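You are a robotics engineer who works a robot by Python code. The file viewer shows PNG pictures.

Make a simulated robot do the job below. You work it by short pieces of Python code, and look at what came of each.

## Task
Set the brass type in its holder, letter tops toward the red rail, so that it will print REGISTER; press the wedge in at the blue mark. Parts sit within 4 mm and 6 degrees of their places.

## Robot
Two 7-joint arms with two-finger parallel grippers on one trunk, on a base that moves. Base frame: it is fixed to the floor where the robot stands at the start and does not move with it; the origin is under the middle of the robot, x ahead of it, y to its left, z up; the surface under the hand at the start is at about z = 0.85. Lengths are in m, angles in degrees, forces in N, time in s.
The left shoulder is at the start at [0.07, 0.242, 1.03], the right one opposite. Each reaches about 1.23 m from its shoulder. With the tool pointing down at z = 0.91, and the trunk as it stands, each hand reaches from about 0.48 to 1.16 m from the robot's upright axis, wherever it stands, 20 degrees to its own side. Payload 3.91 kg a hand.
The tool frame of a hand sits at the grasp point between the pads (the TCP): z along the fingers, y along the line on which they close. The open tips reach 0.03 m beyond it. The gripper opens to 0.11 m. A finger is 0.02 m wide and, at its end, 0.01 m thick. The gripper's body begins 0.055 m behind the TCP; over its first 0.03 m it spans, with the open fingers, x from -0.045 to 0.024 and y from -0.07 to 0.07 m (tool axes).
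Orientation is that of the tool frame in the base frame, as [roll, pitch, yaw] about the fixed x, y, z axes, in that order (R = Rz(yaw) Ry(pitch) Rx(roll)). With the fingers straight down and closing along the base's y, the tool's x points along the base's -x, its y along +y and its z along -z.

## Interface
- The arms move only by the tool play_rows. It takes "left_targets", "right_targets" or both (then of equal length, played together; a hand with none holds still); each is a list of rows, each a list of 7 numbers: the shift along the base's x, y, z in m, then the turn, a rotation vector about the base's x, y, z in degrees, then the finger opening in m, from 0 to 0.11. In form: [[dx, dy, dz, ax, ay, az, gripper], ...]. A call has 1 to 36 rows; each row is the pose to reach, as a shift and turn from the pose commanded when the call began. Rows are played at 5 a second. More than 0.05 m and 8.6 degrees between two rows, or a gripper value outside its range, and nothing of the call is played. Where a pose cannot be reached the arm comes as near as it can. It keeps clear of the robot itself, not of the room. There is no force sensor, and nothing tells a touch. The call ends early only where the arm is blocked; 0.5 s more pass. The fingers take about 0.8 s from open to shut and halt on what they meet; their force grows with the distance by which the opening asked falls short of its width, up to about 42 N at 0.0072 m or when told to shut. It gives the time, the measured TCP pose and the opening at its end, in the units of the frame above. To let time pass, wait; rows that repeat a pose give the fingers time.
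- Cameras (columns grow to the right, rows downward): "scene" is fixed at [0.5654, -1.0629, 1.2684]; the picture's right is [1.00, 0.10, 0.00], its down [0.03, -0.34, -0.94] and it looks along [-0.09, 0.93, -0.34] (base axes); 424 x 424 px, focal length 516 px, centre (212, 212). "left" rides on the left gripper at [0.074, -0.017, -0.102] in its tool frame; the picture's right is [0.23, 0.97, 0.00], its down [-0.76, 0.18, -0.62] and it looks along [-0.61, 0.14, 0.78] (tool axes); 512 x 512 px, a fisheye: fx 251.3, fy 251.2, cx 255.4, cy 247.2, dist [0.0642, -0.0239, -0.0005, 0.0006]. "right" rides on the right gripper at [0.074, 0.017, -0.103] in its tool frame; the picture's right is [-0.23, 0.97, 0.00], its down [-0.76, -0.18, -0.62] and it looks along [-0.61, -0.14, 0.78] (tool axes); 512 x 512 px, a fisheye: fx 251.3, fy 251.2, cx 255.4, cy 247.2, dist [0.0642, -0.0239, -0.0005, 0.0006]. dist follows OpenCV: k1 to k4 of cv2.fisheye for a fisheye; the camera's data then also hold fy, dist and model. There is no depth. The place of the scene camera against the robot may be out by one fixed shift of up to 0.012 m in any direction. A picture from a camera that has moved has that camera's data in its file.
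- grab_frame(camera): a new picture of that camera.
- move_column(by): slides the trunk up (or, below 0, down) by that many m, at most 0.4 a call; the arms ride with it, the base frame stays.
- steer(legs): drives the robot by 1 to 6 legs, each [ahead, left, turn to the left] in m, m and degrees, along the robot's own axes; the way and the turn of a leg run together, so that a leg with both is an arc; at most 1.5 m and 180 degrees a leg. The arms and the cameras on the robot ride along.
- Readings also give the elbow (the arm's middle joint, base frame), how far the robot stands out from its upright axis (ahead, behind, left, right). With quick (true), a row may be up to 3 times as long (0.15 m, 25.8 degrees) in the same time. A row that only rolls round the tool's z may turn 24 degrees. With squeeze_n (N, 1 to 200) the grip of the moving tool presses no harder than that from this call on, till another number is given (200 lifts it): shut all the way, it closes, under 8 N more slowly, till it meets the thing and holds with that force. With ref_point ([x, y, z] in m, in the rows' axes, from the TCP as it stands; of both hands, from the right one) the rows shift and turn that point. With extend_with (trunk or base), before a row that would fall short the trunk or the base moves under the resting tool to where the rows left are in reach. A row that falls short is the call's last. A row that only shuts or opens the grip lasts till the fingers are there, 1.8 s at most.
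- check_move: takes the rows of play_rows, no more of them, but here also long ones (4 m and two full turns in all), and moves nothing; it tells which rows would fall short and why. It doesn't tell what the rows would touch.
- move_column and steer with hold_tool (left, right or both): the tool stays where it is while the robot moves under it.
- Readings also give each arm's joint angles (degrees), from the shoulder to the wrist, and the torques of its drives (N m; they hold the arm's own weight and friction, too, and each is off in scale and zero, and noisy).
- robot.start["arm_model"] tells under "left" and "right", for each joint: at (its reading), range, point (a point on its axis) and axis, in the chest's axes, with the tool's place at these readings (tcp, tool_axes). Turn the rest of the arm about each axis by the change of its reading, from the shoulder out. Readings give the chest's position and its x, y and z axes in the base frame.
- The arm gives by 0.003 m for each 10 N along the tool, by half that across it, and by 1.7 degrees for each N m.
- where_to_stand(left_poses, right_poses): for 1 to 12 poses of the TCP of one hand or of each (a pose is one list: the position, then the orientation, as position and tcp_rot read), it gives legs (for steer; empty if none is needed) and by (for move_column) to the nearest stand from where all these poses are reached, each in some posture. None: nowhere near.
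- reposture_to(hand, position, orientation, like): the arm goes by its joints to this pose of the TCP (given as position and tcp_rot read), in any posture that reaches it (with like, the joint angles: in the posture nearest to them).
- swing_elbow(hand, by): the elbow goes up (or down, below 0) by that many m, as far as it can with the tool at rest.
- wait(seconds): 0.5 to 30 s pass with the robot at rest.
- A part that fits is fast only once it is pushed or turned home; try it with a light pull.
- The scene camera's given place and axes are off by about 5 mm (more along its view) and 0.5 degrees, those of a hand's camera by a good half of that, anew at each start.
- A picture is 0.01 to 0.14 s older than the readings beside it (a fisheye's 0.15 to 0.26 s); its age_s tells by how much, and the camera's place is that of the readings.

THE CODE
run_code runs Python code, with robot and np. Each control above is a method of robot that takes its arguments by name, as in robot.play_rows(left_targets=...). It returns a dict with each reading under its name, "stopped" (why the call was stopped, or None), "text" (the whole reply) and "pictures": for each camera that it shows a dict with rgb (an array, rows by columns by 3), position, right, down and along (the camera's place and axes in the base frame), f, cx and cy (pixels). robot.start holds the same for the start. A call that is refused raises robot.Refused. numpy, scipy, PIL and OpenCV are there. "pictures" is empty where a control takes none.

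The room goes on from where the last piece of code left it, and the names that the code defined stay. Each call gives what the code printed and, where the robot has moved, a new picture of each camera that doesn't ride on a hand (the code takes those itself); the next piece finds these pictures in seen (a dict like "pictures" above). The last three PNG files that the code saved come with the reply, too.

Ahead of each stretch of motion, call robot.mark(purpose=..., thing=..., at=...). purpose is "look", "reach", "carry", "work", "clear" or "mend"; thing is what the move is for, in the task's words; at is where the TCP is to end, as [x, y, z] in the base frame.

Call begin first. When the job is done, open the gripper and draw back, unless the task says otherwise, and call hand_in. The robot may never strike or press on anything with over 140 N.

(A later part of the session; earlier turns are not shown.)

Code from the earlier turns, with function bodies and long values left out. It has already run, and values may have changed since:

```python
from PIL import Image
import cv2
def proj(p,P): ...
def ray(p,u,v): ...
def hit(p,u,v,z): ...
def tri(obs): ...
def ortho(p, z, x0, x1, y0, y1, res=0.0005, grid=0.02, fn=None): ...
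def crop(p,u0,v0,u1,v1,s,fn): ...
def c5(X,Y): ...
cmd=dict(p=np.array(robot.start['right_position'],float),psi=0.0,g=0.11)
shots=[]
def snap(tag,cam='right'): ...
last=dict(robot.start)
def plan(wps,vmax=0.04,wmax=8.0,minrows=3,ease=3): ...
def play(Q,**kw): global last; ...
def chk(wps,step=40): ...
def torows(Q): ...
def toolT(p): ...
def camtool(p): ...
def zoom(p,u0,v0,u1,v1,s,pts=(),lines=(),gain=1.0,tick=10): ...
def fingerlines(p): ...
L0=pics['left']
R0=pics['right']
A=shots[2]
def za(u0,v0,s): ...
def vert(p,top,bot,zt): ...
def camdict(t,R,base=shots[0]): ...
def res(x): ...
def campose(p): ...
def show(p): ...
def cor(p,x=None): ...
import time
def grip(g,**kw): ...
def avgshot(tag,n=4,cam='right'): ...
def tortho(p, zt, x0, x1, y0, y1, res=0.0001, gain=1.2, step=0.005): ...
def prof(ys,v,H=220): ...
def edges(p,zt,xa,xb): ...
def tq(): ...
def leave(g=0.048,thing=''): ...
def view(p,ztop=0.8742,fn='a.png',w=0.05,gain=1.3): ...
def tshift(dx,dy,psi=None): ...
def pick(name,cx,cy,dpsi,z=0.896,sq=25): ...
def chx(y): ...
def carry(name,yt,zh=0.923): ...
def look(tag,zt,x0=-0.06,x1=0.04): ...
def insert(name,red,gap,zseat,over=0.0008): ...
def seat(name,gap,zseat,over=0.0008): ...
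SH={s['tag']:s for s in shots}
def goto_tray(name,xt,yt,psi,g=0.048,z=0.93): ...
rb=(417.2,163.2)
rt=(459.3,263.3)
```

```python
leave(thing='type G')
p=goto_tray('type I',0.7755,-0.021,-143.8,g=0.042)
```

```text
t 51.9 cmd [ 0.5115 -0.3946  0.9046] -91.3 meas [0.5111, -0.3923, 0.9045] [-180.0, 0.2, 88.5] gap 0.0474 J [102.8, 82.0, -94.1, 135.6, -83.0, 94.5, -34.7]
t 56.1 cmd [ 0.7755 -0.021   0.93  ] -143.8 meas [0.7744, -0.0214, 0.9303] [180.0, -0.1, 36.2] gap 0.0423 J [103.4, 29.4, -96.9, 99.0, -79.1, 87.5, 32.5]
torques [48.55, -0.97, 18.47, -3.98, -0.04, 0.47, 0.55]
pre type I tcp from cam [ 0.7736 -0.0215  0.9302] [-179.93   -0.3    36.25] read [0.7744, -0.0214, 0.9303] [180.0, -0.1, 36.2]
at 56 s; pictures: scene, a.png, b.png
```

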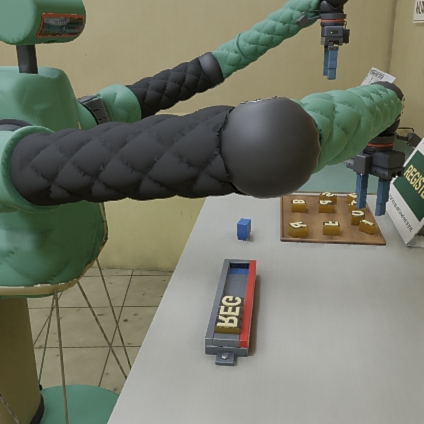

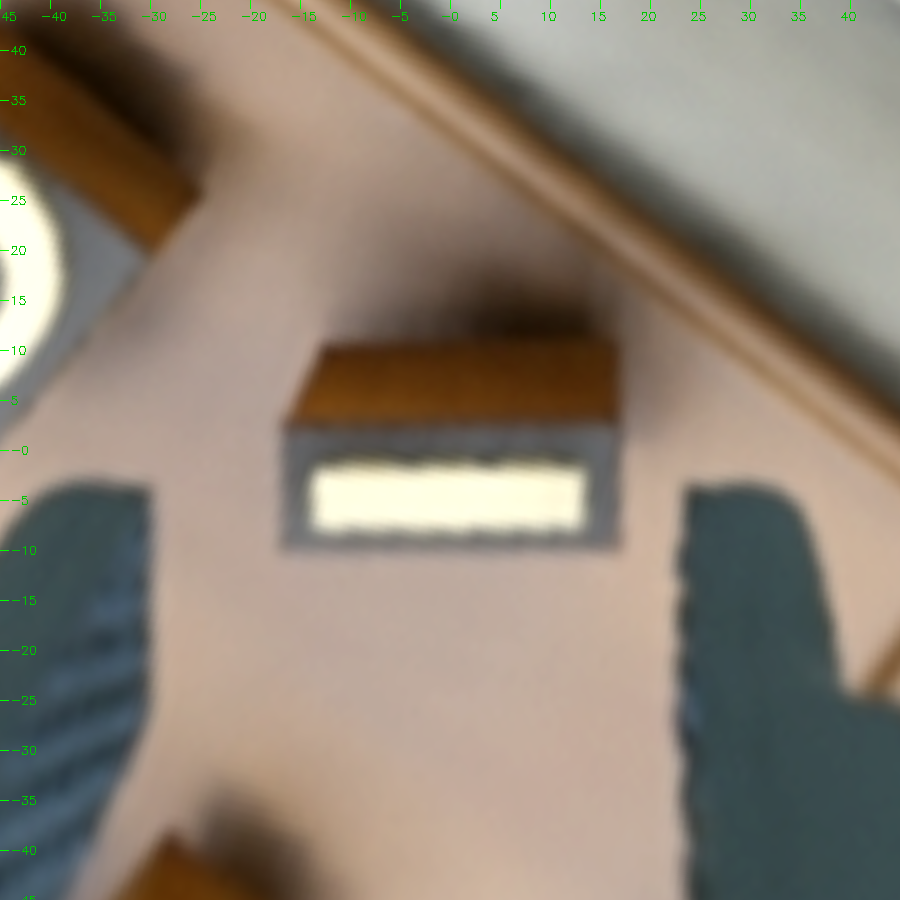

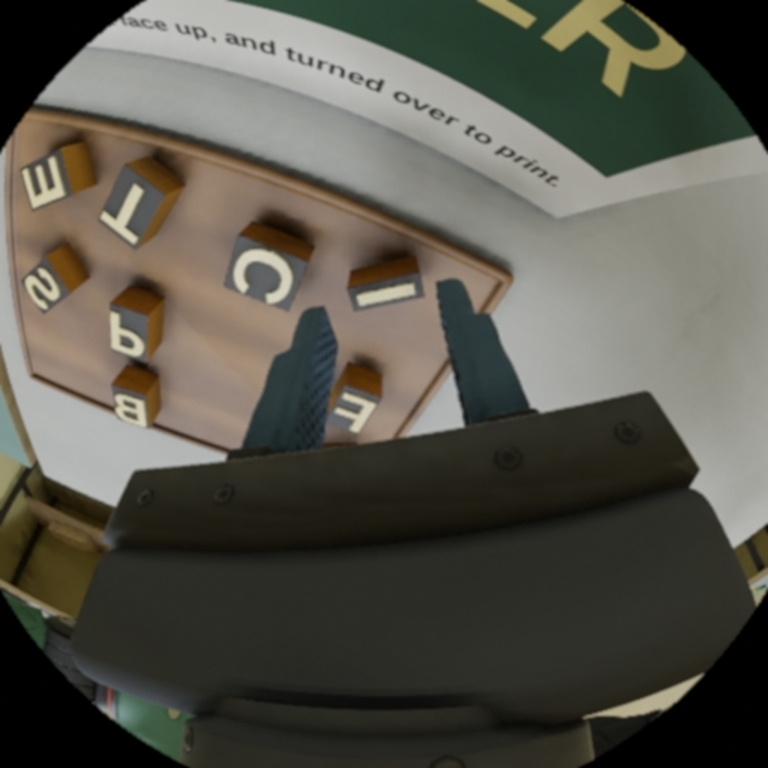

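```python
p=pick('type I',0.0012,0.0003,0.1)
```

```text
t 57.6 cmd [ 0.7764 -0.0202  0.896 ] -143.7 meas [0.7756, -0.0204, 0.8952] [180.0, 0.0, 36.2] gap 0.0423 J [102.2, 29.2, -98.9, 99.3, -80.4, 85.1, 32.7]
t 58.6 cmd [ 0.7764 -0.0202  0.896 ] -143.7 meas [0.7748, -0.0186, 0.8949] [-179.9, 0.2, 36.2] gap 0.0331 J [102.2, 29.1, -98.8, 99.1, -80.2, 85.2, 32.7]
grip type I tcp from cam [ 0.7756 -0.0207  0.8949] [-1.7991e+02  1.0000e-01  3.6220e+01] read [0.7748, -0.0186, 0.8949] [-179.9, 0.2, 36.2]
at 59 s; pictures: scene, a.png
```

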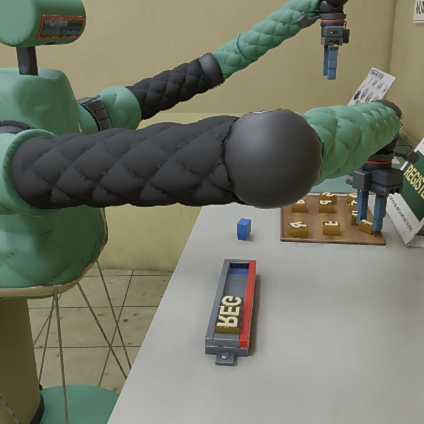

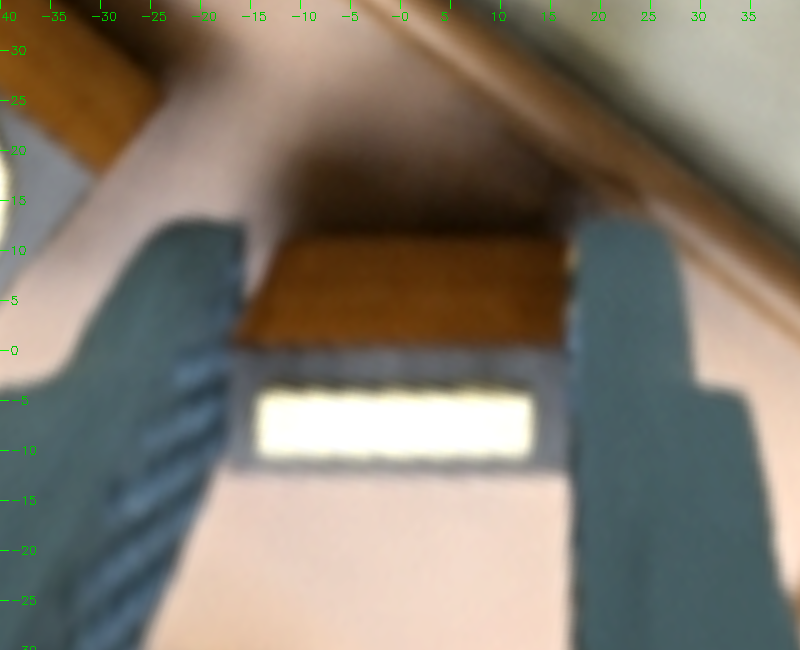

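```python
p=carry('type I',-0.362,0.922)
```

```text
t 63.1 cmd [ 0.5121 -0.362   0.922 ] -91.3 meas [0.5111, -0.361, 0.923] [-179.9, -0.1, 88.6] gap 0.0331 J [104.6, 78.5, -93.4, 136.4, -80.2, 95.2, -30.3]
torques [20.63, -6.96, 15.7, -4.28, 0.1, 0.19, 0.39]
type I hover tcp from cam [ 0.5111 -0.3619  0.9217] [-1.7987e+02 -1.2000e-01  8.8720e+01] read [0.5111, -0.361, 0.923] [-179.9, -0.1, 88.6]
rail edges [[-15.89, 19.9], [-15.88, 19.82], [-15.89, 19.81], [-15.87, 19.8]] width 35.72 -> zt true 0.0477
at 63 s; pictures: scene, a.png, c.png
```

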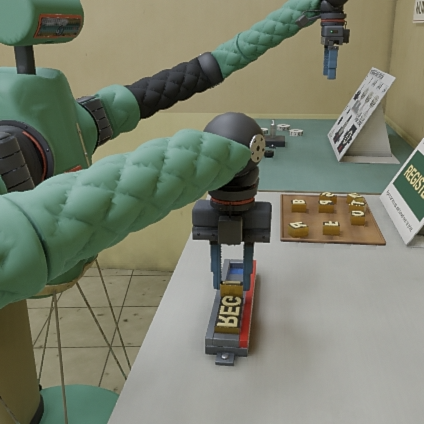

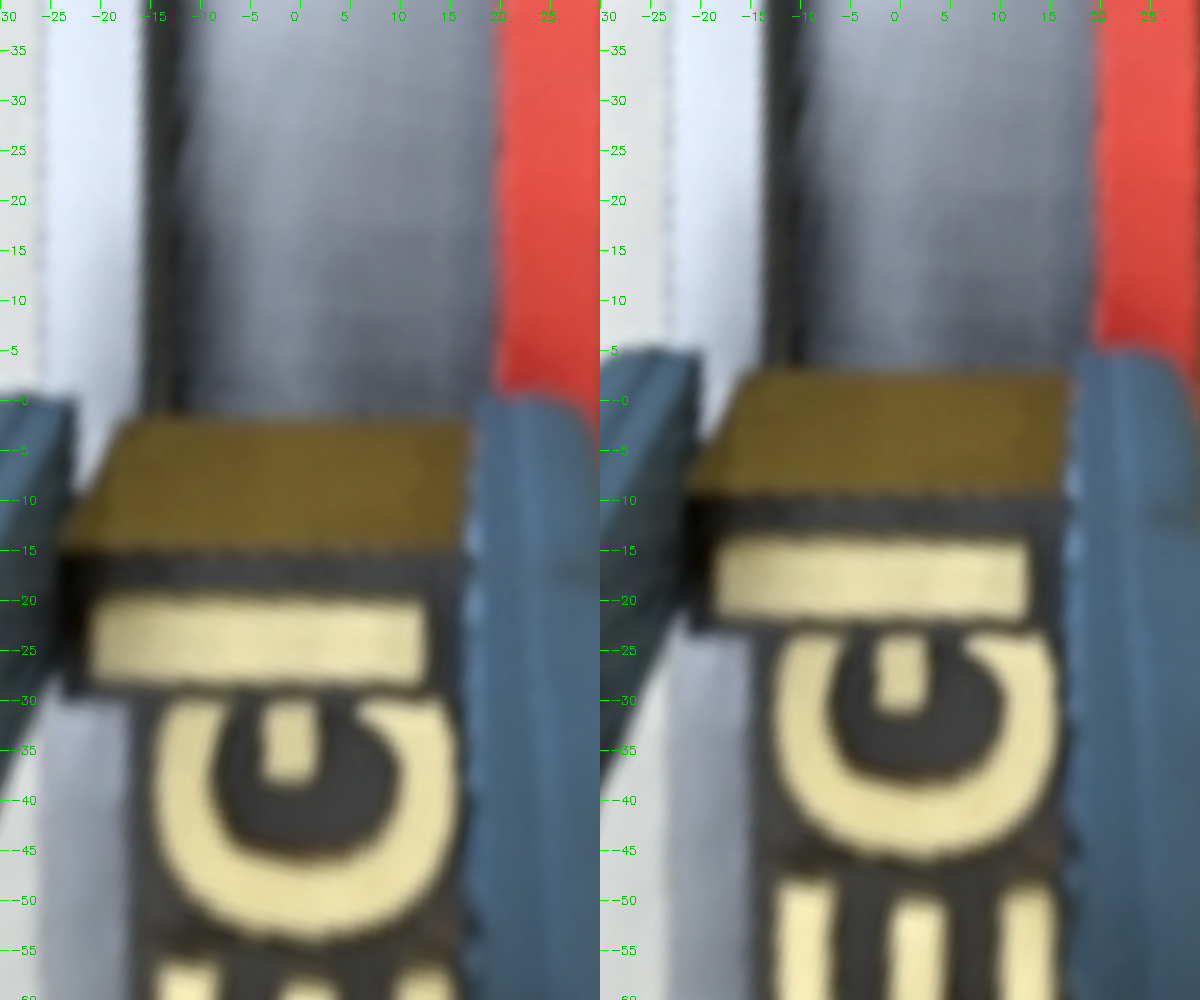

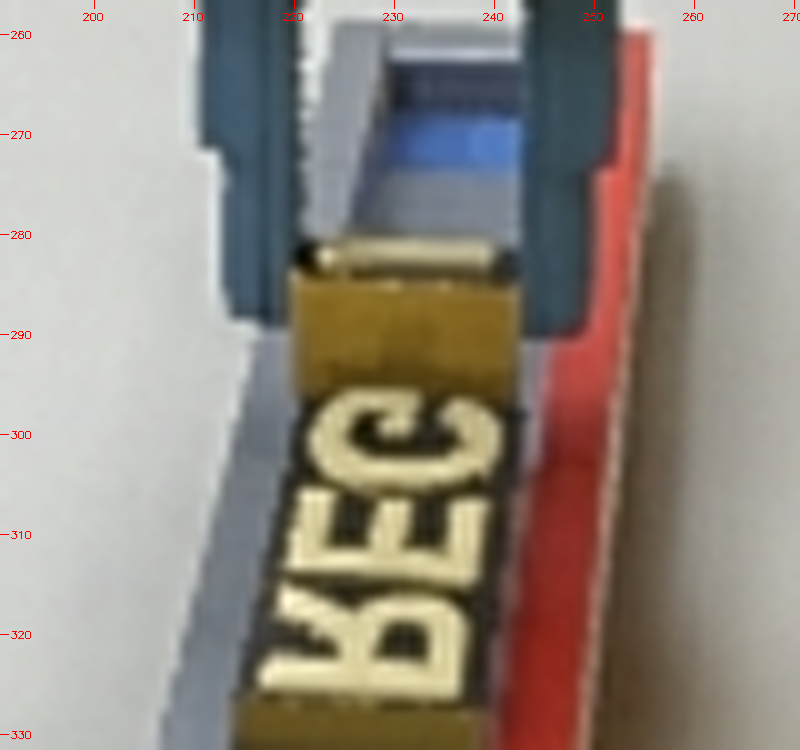

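```python
x,y,z=cmd['p']
play([[x+0.0013,y,z-0.001,-91.3,0],[x+0.0016,y,z-0.003,-91.3,0]]);tq();time.sleep(0.3)
p=look('I mouth',0.0448)
red=edges(p,0.0448,0.02,0.04)[1]*1000
if abs(red-18.15)<0.6:
    p=insert('type I',red,0.0047,0.9050)
```

```text
t 64.0 cmd [ 0.5137 -0.362   0.919 ] -91.3 meas [0.512, -0.3632, 0.9173] [-179.9, -0.1, 88.6] gap 0.0331 J [104.2, 78.4, -93.5, 136.2, -80.7, 94.9, -30.5]
torques [22.23, -7.4, 15.58, -3.1, -0.15, 0.12, 0.31]
I mouth tcp from cam [ 0.5123 -0.3634  0.9177] [-1.7982e+02 -1.1000e-01  8.8610e+01] read [0.512, -0.3632, 0.9173] [-179.9, -0.1, 88.6]
rail edges [[-18.11, 17.5], [-18.11, 17.5], [-18.11, 17.5], [-18.1, 17.51]] width 35.61 -> zt true 0.0441
at 64 s; pictures: scene, a.png, c.png
```

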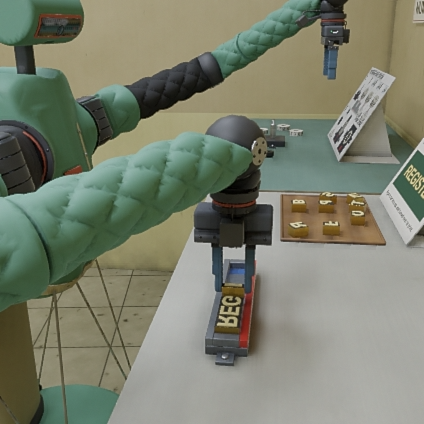

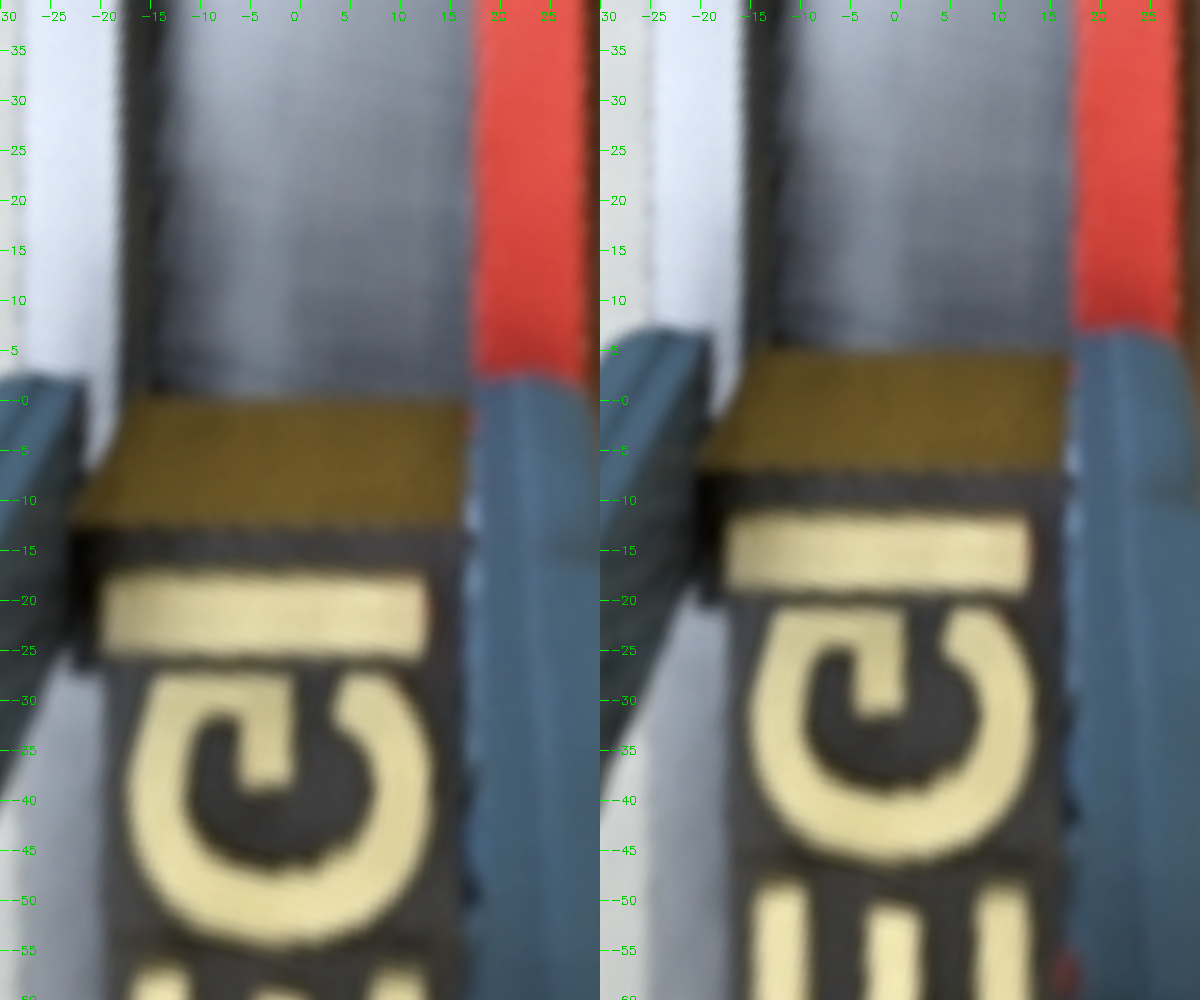

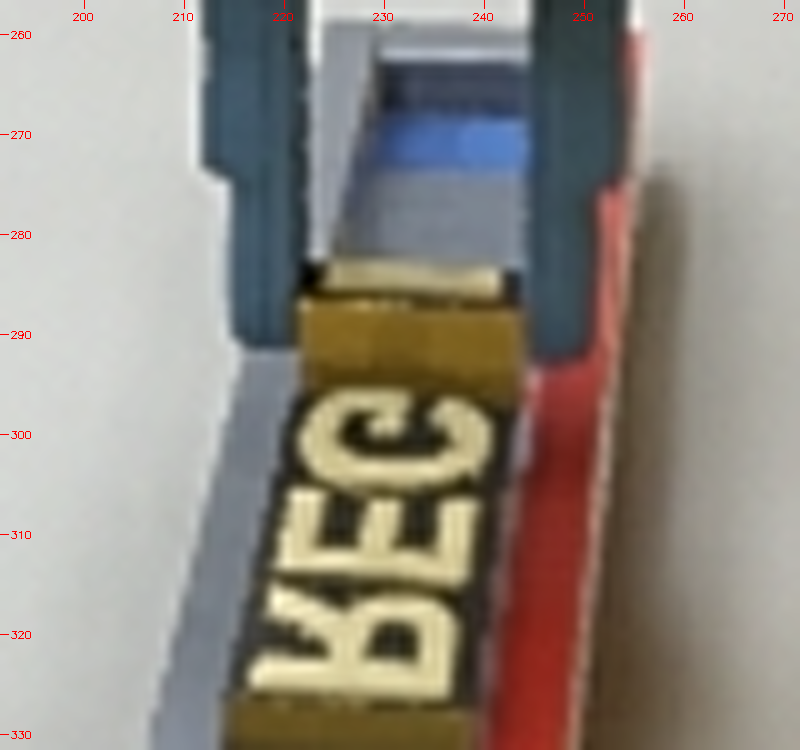

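```python
def insert(name,red,gap,zseat,over=0.0008,gain=0.8):
    x,y,z=cmd['p'];x+=gain*(red-18.15)/1000;ps=cmd['psi']
    t0=np.array(last['right_joint torques'])
    zi=zseat+0.0075;z1=min(z-0.001,zseat+0.0145)
    play([[x,y,z1,ps,0],[x,y,(z1+zi)/2,ps,0],[x,y,zi,ps,0]]);tq()
    t1=np.array(last['right_joint torques']);d=(t1-t0)
    print('dT',np.round(d,2))
    if d[0]+d[2]<-5.0:
        print('CAUGHT');time.sleep(0.3);return look(name+' caught',zseat+0.012-0.874)
    return seat(name,gap,zseat,over)
p=insert('type I',17.5,0.0048,0.9052)
```

```text
t 65.1 cmd [ 0.5132 -0.362   0.9127] -91.3 meas [0.5121, -0.3615, 0.9133] [-179.9, -0.1, 88.6] gap 0.0331 J [103.8, 78.4, -93.6, 136.4, -81.2, 94.5, -30.4]
torques [23.16, -7.1, 15.5, -2.46, -0.14, 0.21, 0.57]
dT [ 0.93  0.3  -0.08  0.64  0.01  0.09  0.26]
t 66.2 cmd [ 0.5131 -0.3676  0.904 ] -91.3 meas [0.5123, -0.3669, 0.9062] [-180.0, -0.1, 88.6] gap 0.0331 J [102.9, 79.1, -93.9, 136.3, -82.2, 94.0, -31.2]
torques [20.44, -8.75, 14.21, -2.09, 0.02, 0.16, 0.5]
type I seated tcp from cam [ 0.5135 -0.367   0.9059] [-1.7998e+02 -3.0000e-02  8.8610e+01] read [0.5123, -0.3669, 0.9062] [-180.0, -0.1, 88.6]
rail edges [[-18.33, 17.2], [-18.3, 17.12], [-18.28, 17.19], [-18.27, 17.2]] width 35.47 -> zt true 0.0311
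at 66 s; pictures: scene, a.png, c.png
```

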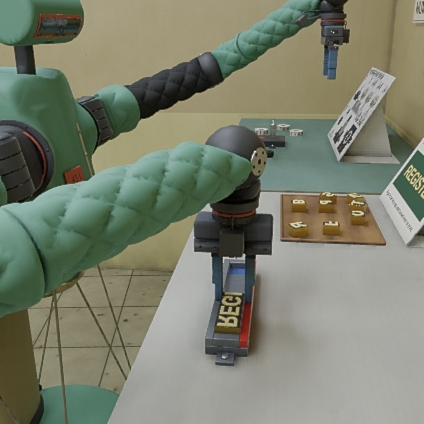

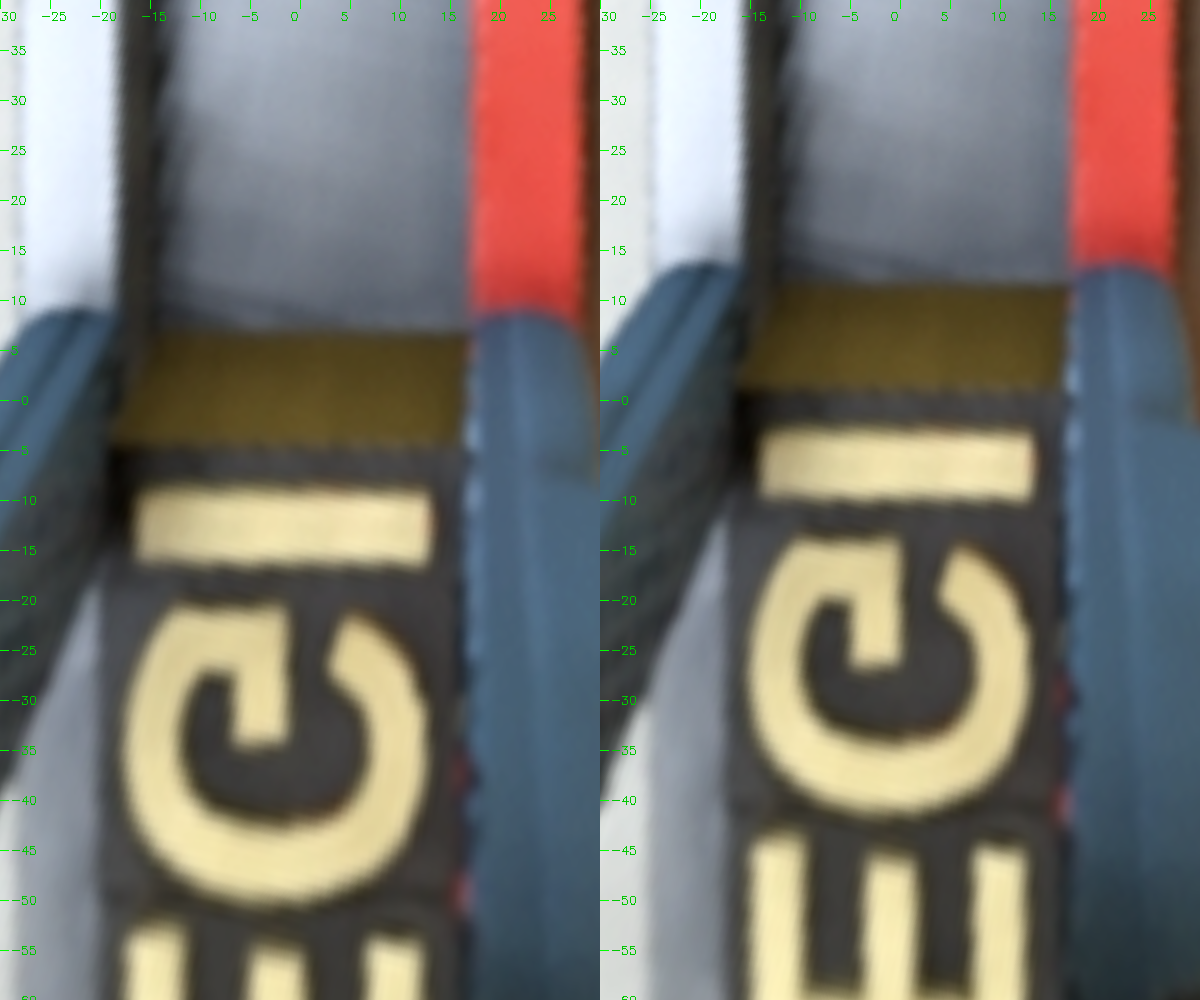

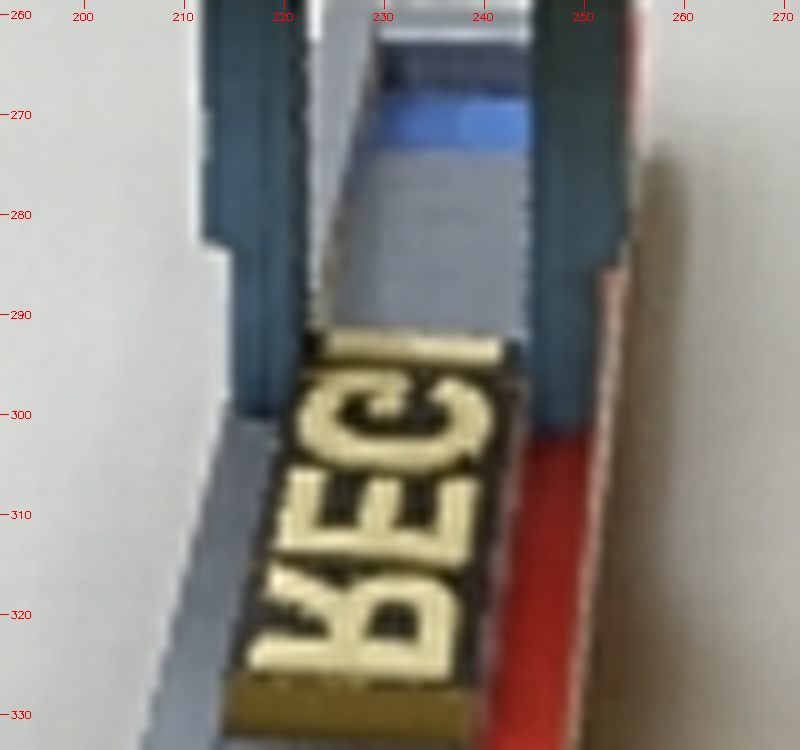

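```python
def face(p,c,theta,z=0.8748,w=0.02,res=0.00008):
    a=np.radians(theta);up=np.array([np.cos(a),np.sin(a),0]);rt=np.array([np.sin(a),-np.cos(a),0])
    s=np.arange(-w,w,res);U,V=np.meshgrid(s,-s)
    uv=proj(p,np.array([*c,z])+U[...,None]*rt+V[...,None]*up).astype(np.float32)
    return cv2.remap(p['rgb'],uv[...,0],uv[...,1],cv2.INTER_CUBIC)
SH={s['tag']:s for s in shots}
ims=[face(cor(SH['gripR1']),(0.7112,0.1630),-44),face(cor(SH['atR1b']),(0.7112,0.1645),-44),face(cor(A),(0.7115,0.1612),-44)]
top=np.hstack(ims);bot=np.hstack([i[::-1,::-1] for i in ims])
im=np.vstack([top,bot]).copy()
Image.fromarray(im).save('a.png')
Image.fromarray(zoom(SH['pre type I'],330,0,470,75,7)).save('b.png')
import glob;print(glob.glob('/usr/share/fonts/**/*.ttf',recursive=True)[:20])
```

```text
[]
at 66 s; pictures: a.png, b.png
```

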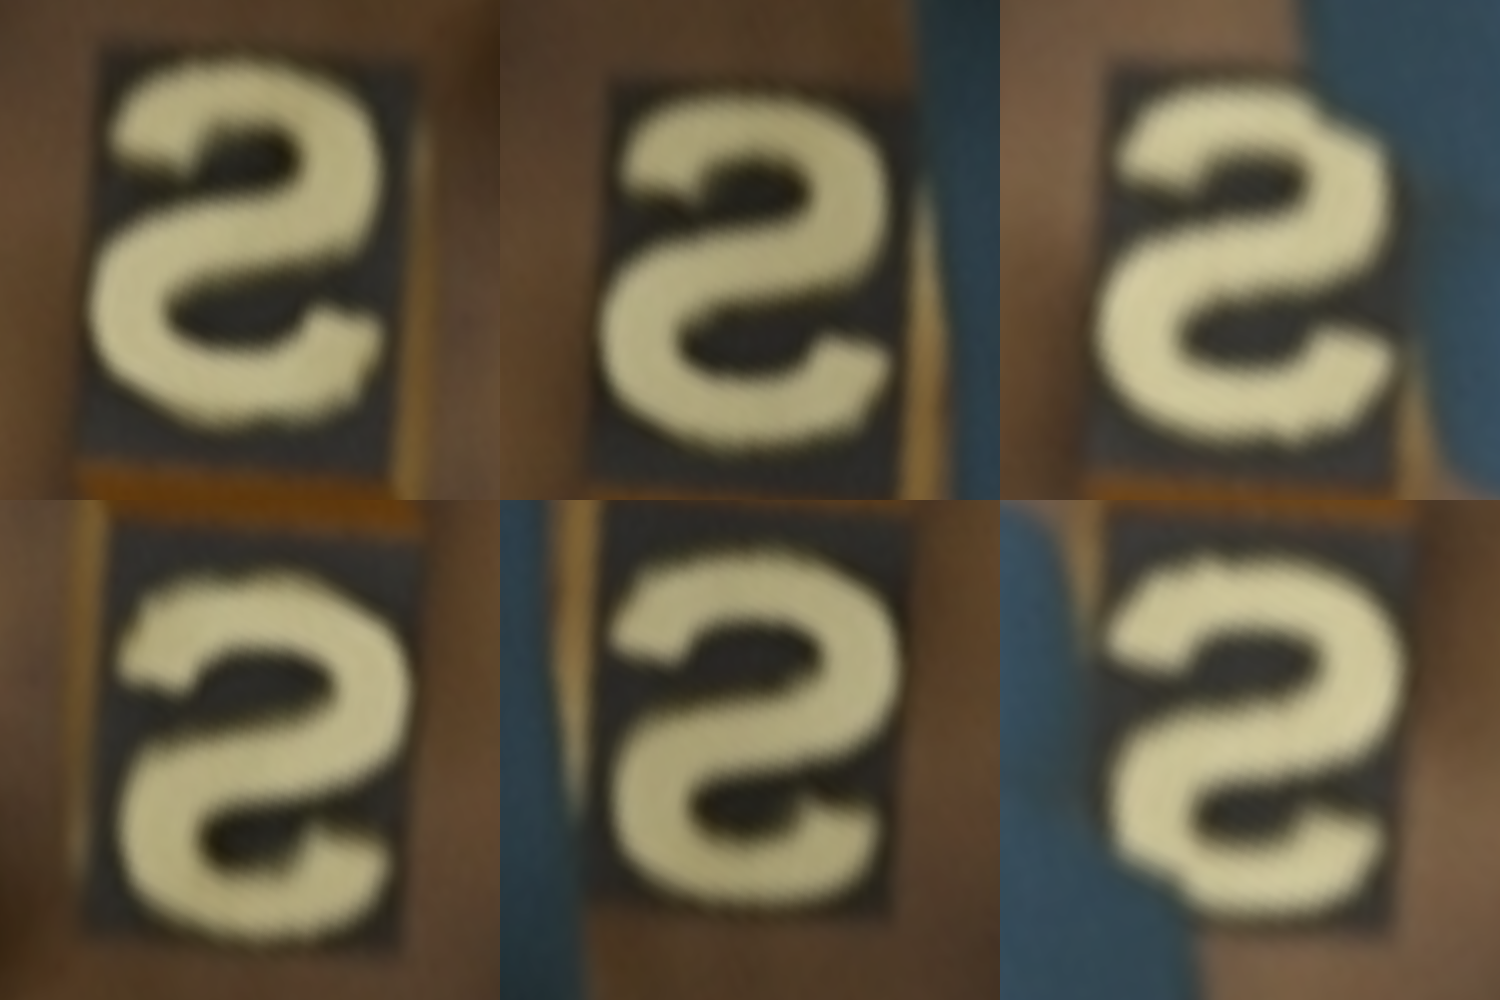

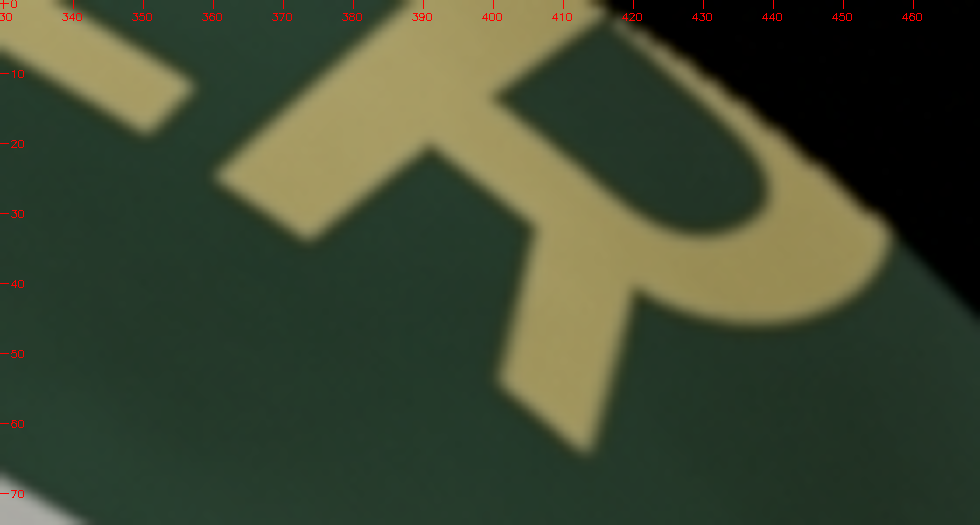

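```python
leave(0.046,thing='type I')
p=goto_tray('type S',0.712,0.163,-137,g=0.046)
```

```text
t 67.2 cmd [ 0.5131 -0.3676  0.904 ] -91.3 meas [0.5121, -0.3664, 0.9062] [-180.0, 0.0, 88.5] gap 0.0465 J [102.9, 79.0, -93.9, 136.3, -82.3, 94.1, -31.0]
t 72.0 cmd [0.712 0.163 0.93 ] -137.0 meas [0.7108, 0.162, 0.9311] [179.8, -0.1, 43.1] gap 0.0465 J [104.5, 13.1, -96.4, 95.8, -76.9, 85.3, 38.4]
torques [48.62, 3.23, 18.41, -3.97, 0.15, 0.24, 0.56]
pre type S tcp from cam [0.711  0.162  0.9301] [ 1.7996e+02 -8.0000e-02  4.3120e+01] read [0.7108, 0.162, 0.9311] [179.8, -0.1, 43.1]
at 72 s; pictures: scene, a.png, b.png
```

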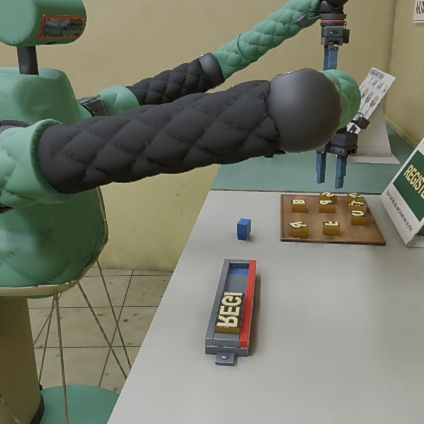

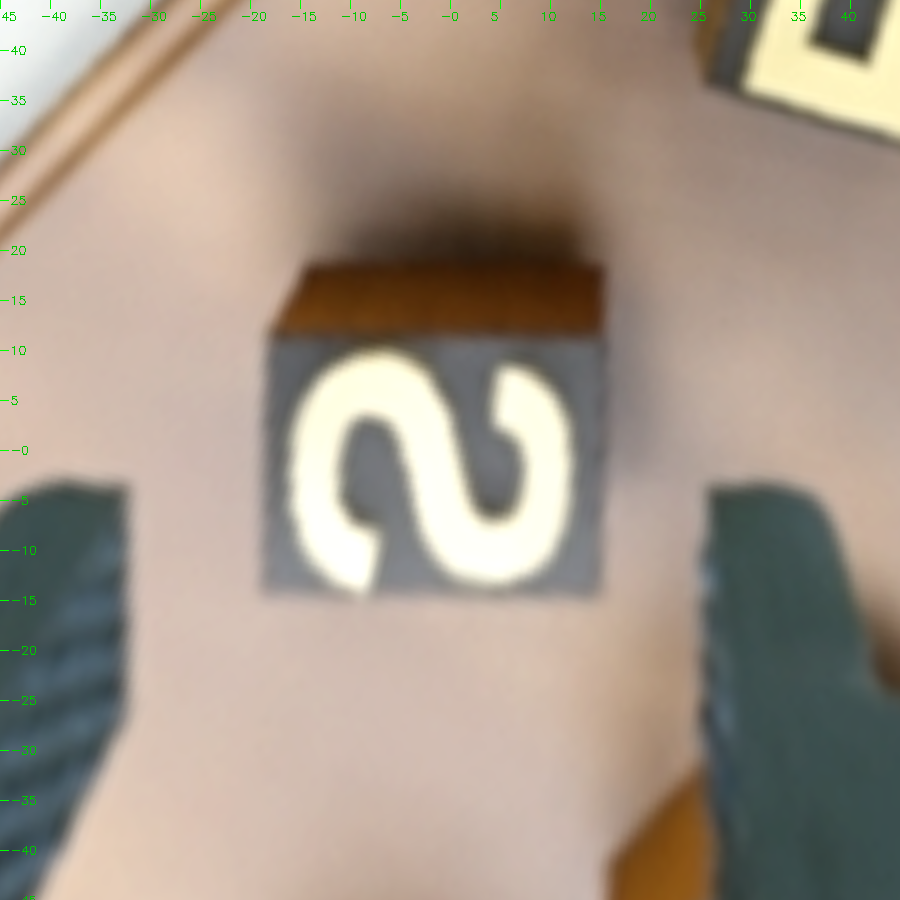

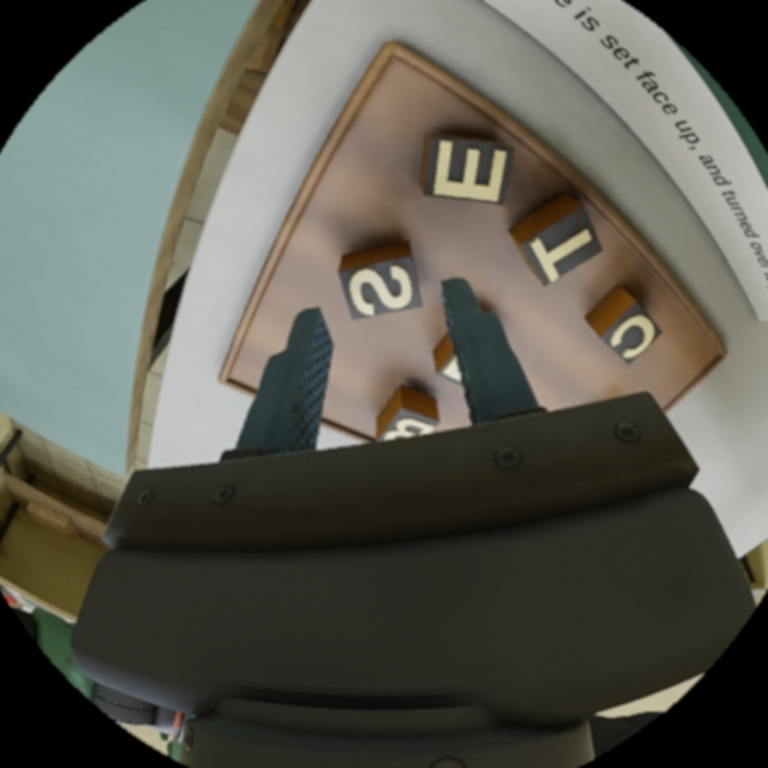

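```python
p=pick('type S',-0.0017,-0.0014,-0.7)
Image.fromarray(ortho(cor(shots[-2]),0.8738,0.73,0.81,0.07,0.19,0.0001,0.01)).save('b.png')
```

```text
t 73.3 cmd [0.7095 0.1632 0.896 ] -137.7 meas [0.7093, 0.1638, 0.8969] [179.7, 0.0, 42.5] gap 0.0465 J [102.7, 12.9, -97.8, 96.4, -78.8, 83.7, 39.6]
t 74.3 cmd [0.7095 0.1632 0.896 ] -137.7 meas [0.7092, 0.1642, 0.8978] [180.0, 0.2, 42.7] gap 0.0333 J [102.7, 12.8, -97.8, 96.2, -78.7, 83.8, 39.5]
grip type S tcp from cam [0.7096 0.1642 0.8957] [1.7995e+02 1.7000e-01 4.2670e+01] read [0.7092, 0.1642, 0.8978] [180.0, 0.2, 42.7]
at 74 s; pictures: scene, a.png, b.png
```

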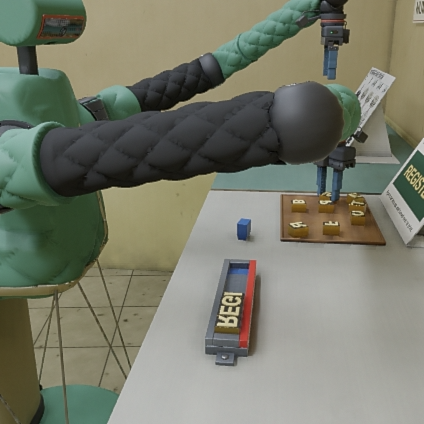

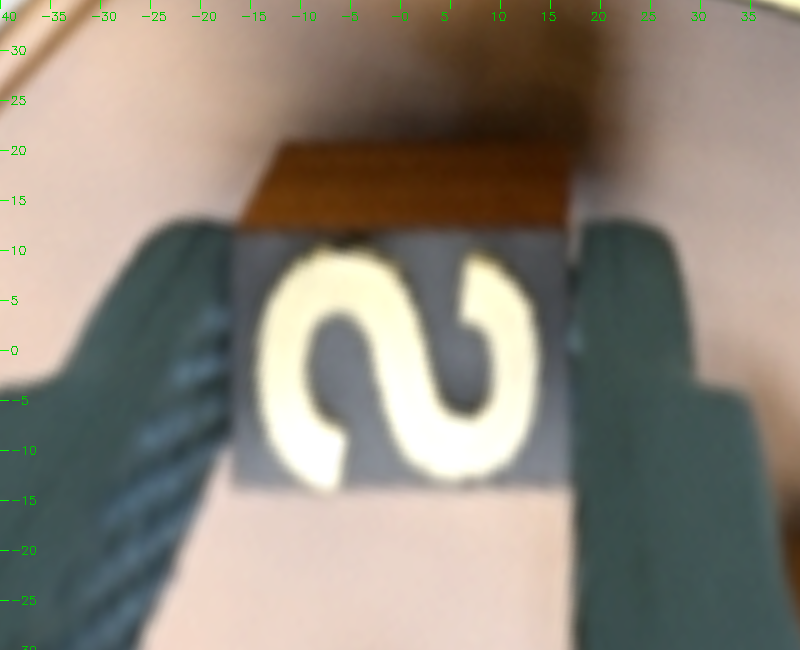

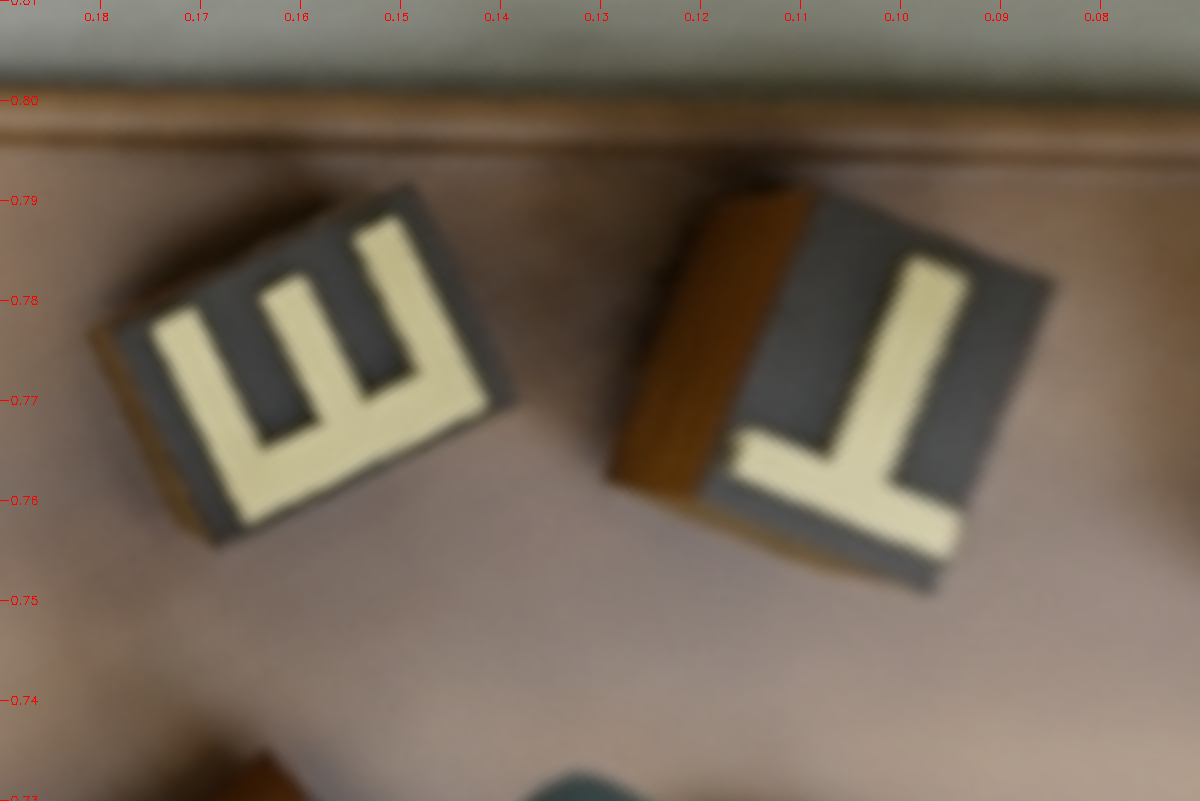

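```python
def chx(y): return 0.5104+0.0235*(y+0.448)
p=carry('type S',-0.3478,0.9225)
```

```text
t 79.4 cmd [ 0.5128 -0.3478  0.9225] -91.3 meas [0.512, -0.3477, 0.9251] [-179.9, 0.1, 88.6] gap 0.0333 J [103.2, 76.7, -92.0, 136.6, -80.3, 95.1, -28.4]
torques [22.47, -6.21, 15.78, -2.63, -0.11, 0.26, 0.67]
type S hover tcp from cam [ 0.5136 -0.3476  0.9244] [-1.798e+02  9.000e-02  8.876e+01] read [0.512, -0.3477, 0.9251] [-179.9, 0.1, 88.6]
rail edges [[-17.91, 17.61], [-17.92, 17.62], [-18.0, 17.61], [-17.92, 17.61]] width 35.55 -> zt true 0.0489
at 79 s; pictures: scene, a.png, c.png
```

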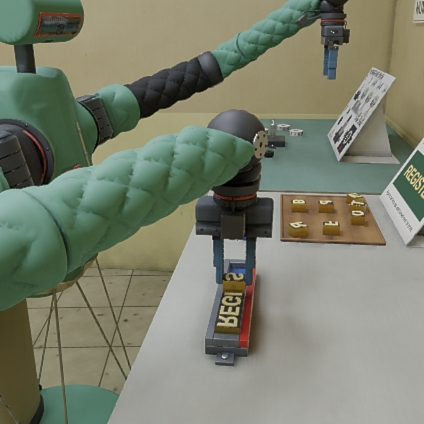

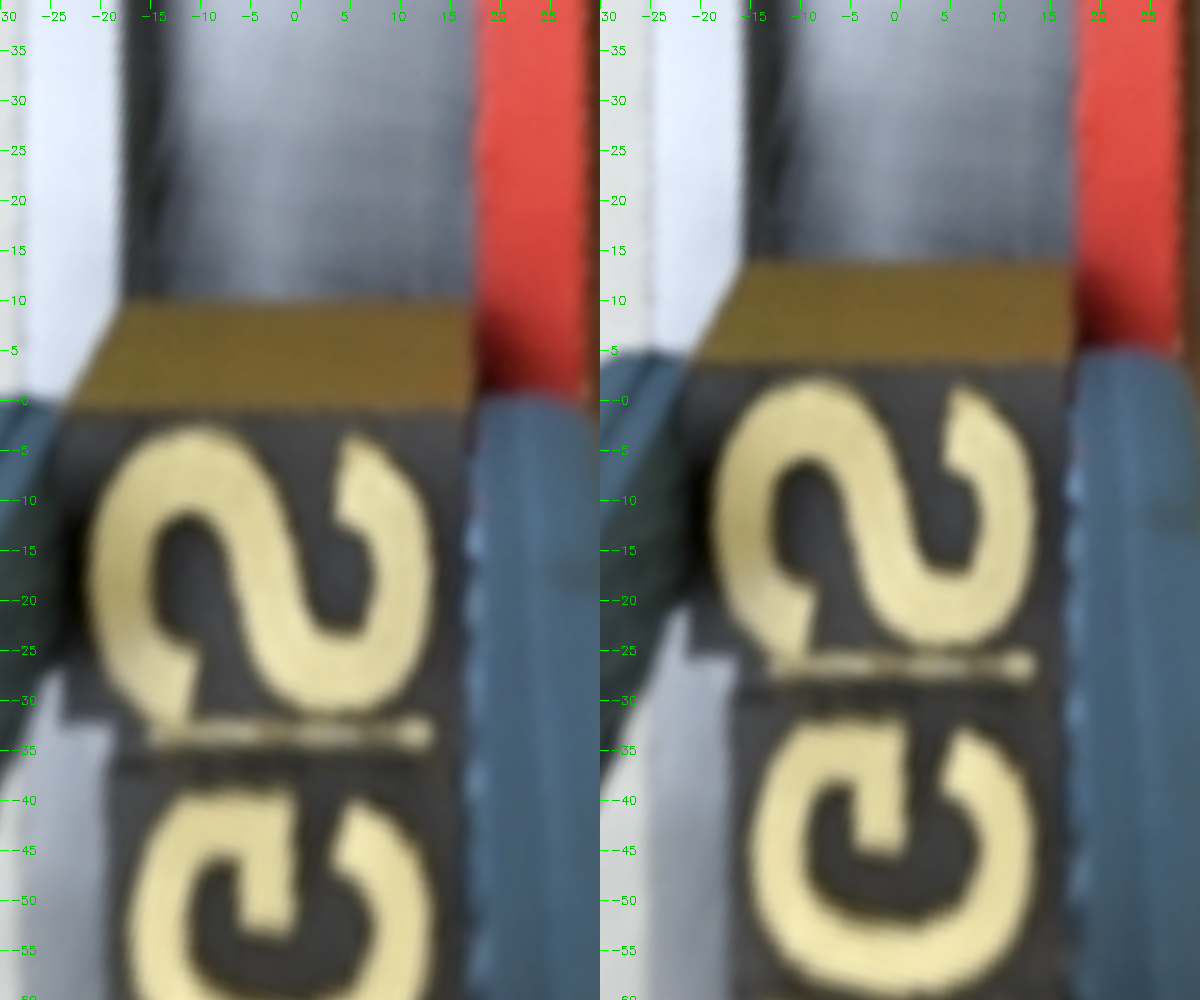

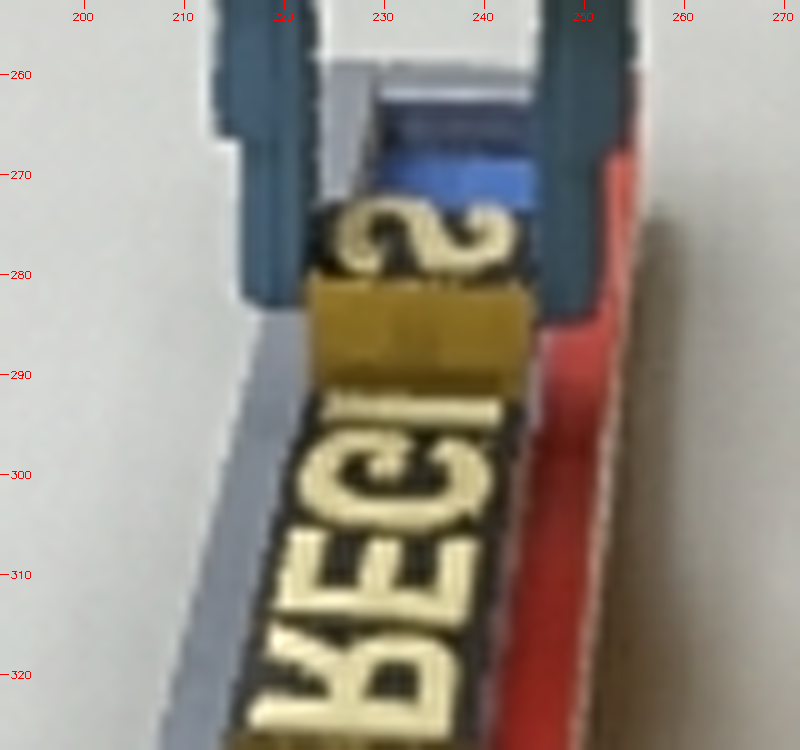

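```python
p=insert('type S',17.65,0.0042,0.9058)
```

```text
t 80.5 cmd [ 0.5124 -0.3478  0.9133] -91.3 meas [0.5114, -0.3477, 0.9148] [180.0, 0.0, 88.6] gap 0.0333 J [102.3, 76.9, -92.4, 136.9, -81.4, 94.4, -28.3]
torques [22.42, -5.62, 14.51, -1.98, 0.12, 0.4, 0.38]
dT [-0.05  0.59 -1.27  0.65  0.23  0.14 -0.29]
t 81.7 cmd [ 0.5122 -0.3528  0.9046] -91.3 meas [0.5124, -0.3505, 0.9072] [179.9, 0.1, 88.6] gap 0.0333 J [104.1, 77.4, -95.2, 136.9, -82.0, 93.5, -29.1]
torques [21.11, -6.47, 13.25, -2.7, 0.1, 0.48, 0.39]
type S seated tcp from cam [ 0.5123 -0.353   0.906 ] [-1.7988e+02  7.0000e-02  8.8650e+01] read [0.5124, -0.3505, 0.9072] [179.9, 0.1, 88.6]
rail edges [[-17.4, 18.02], [-17.37, 18.08], [-17.38, 18.02], [-17.4, 18.02]] width 35.42 -> zt true 0.0319
at 82 s; pictures: scene, a.png, c.png
```

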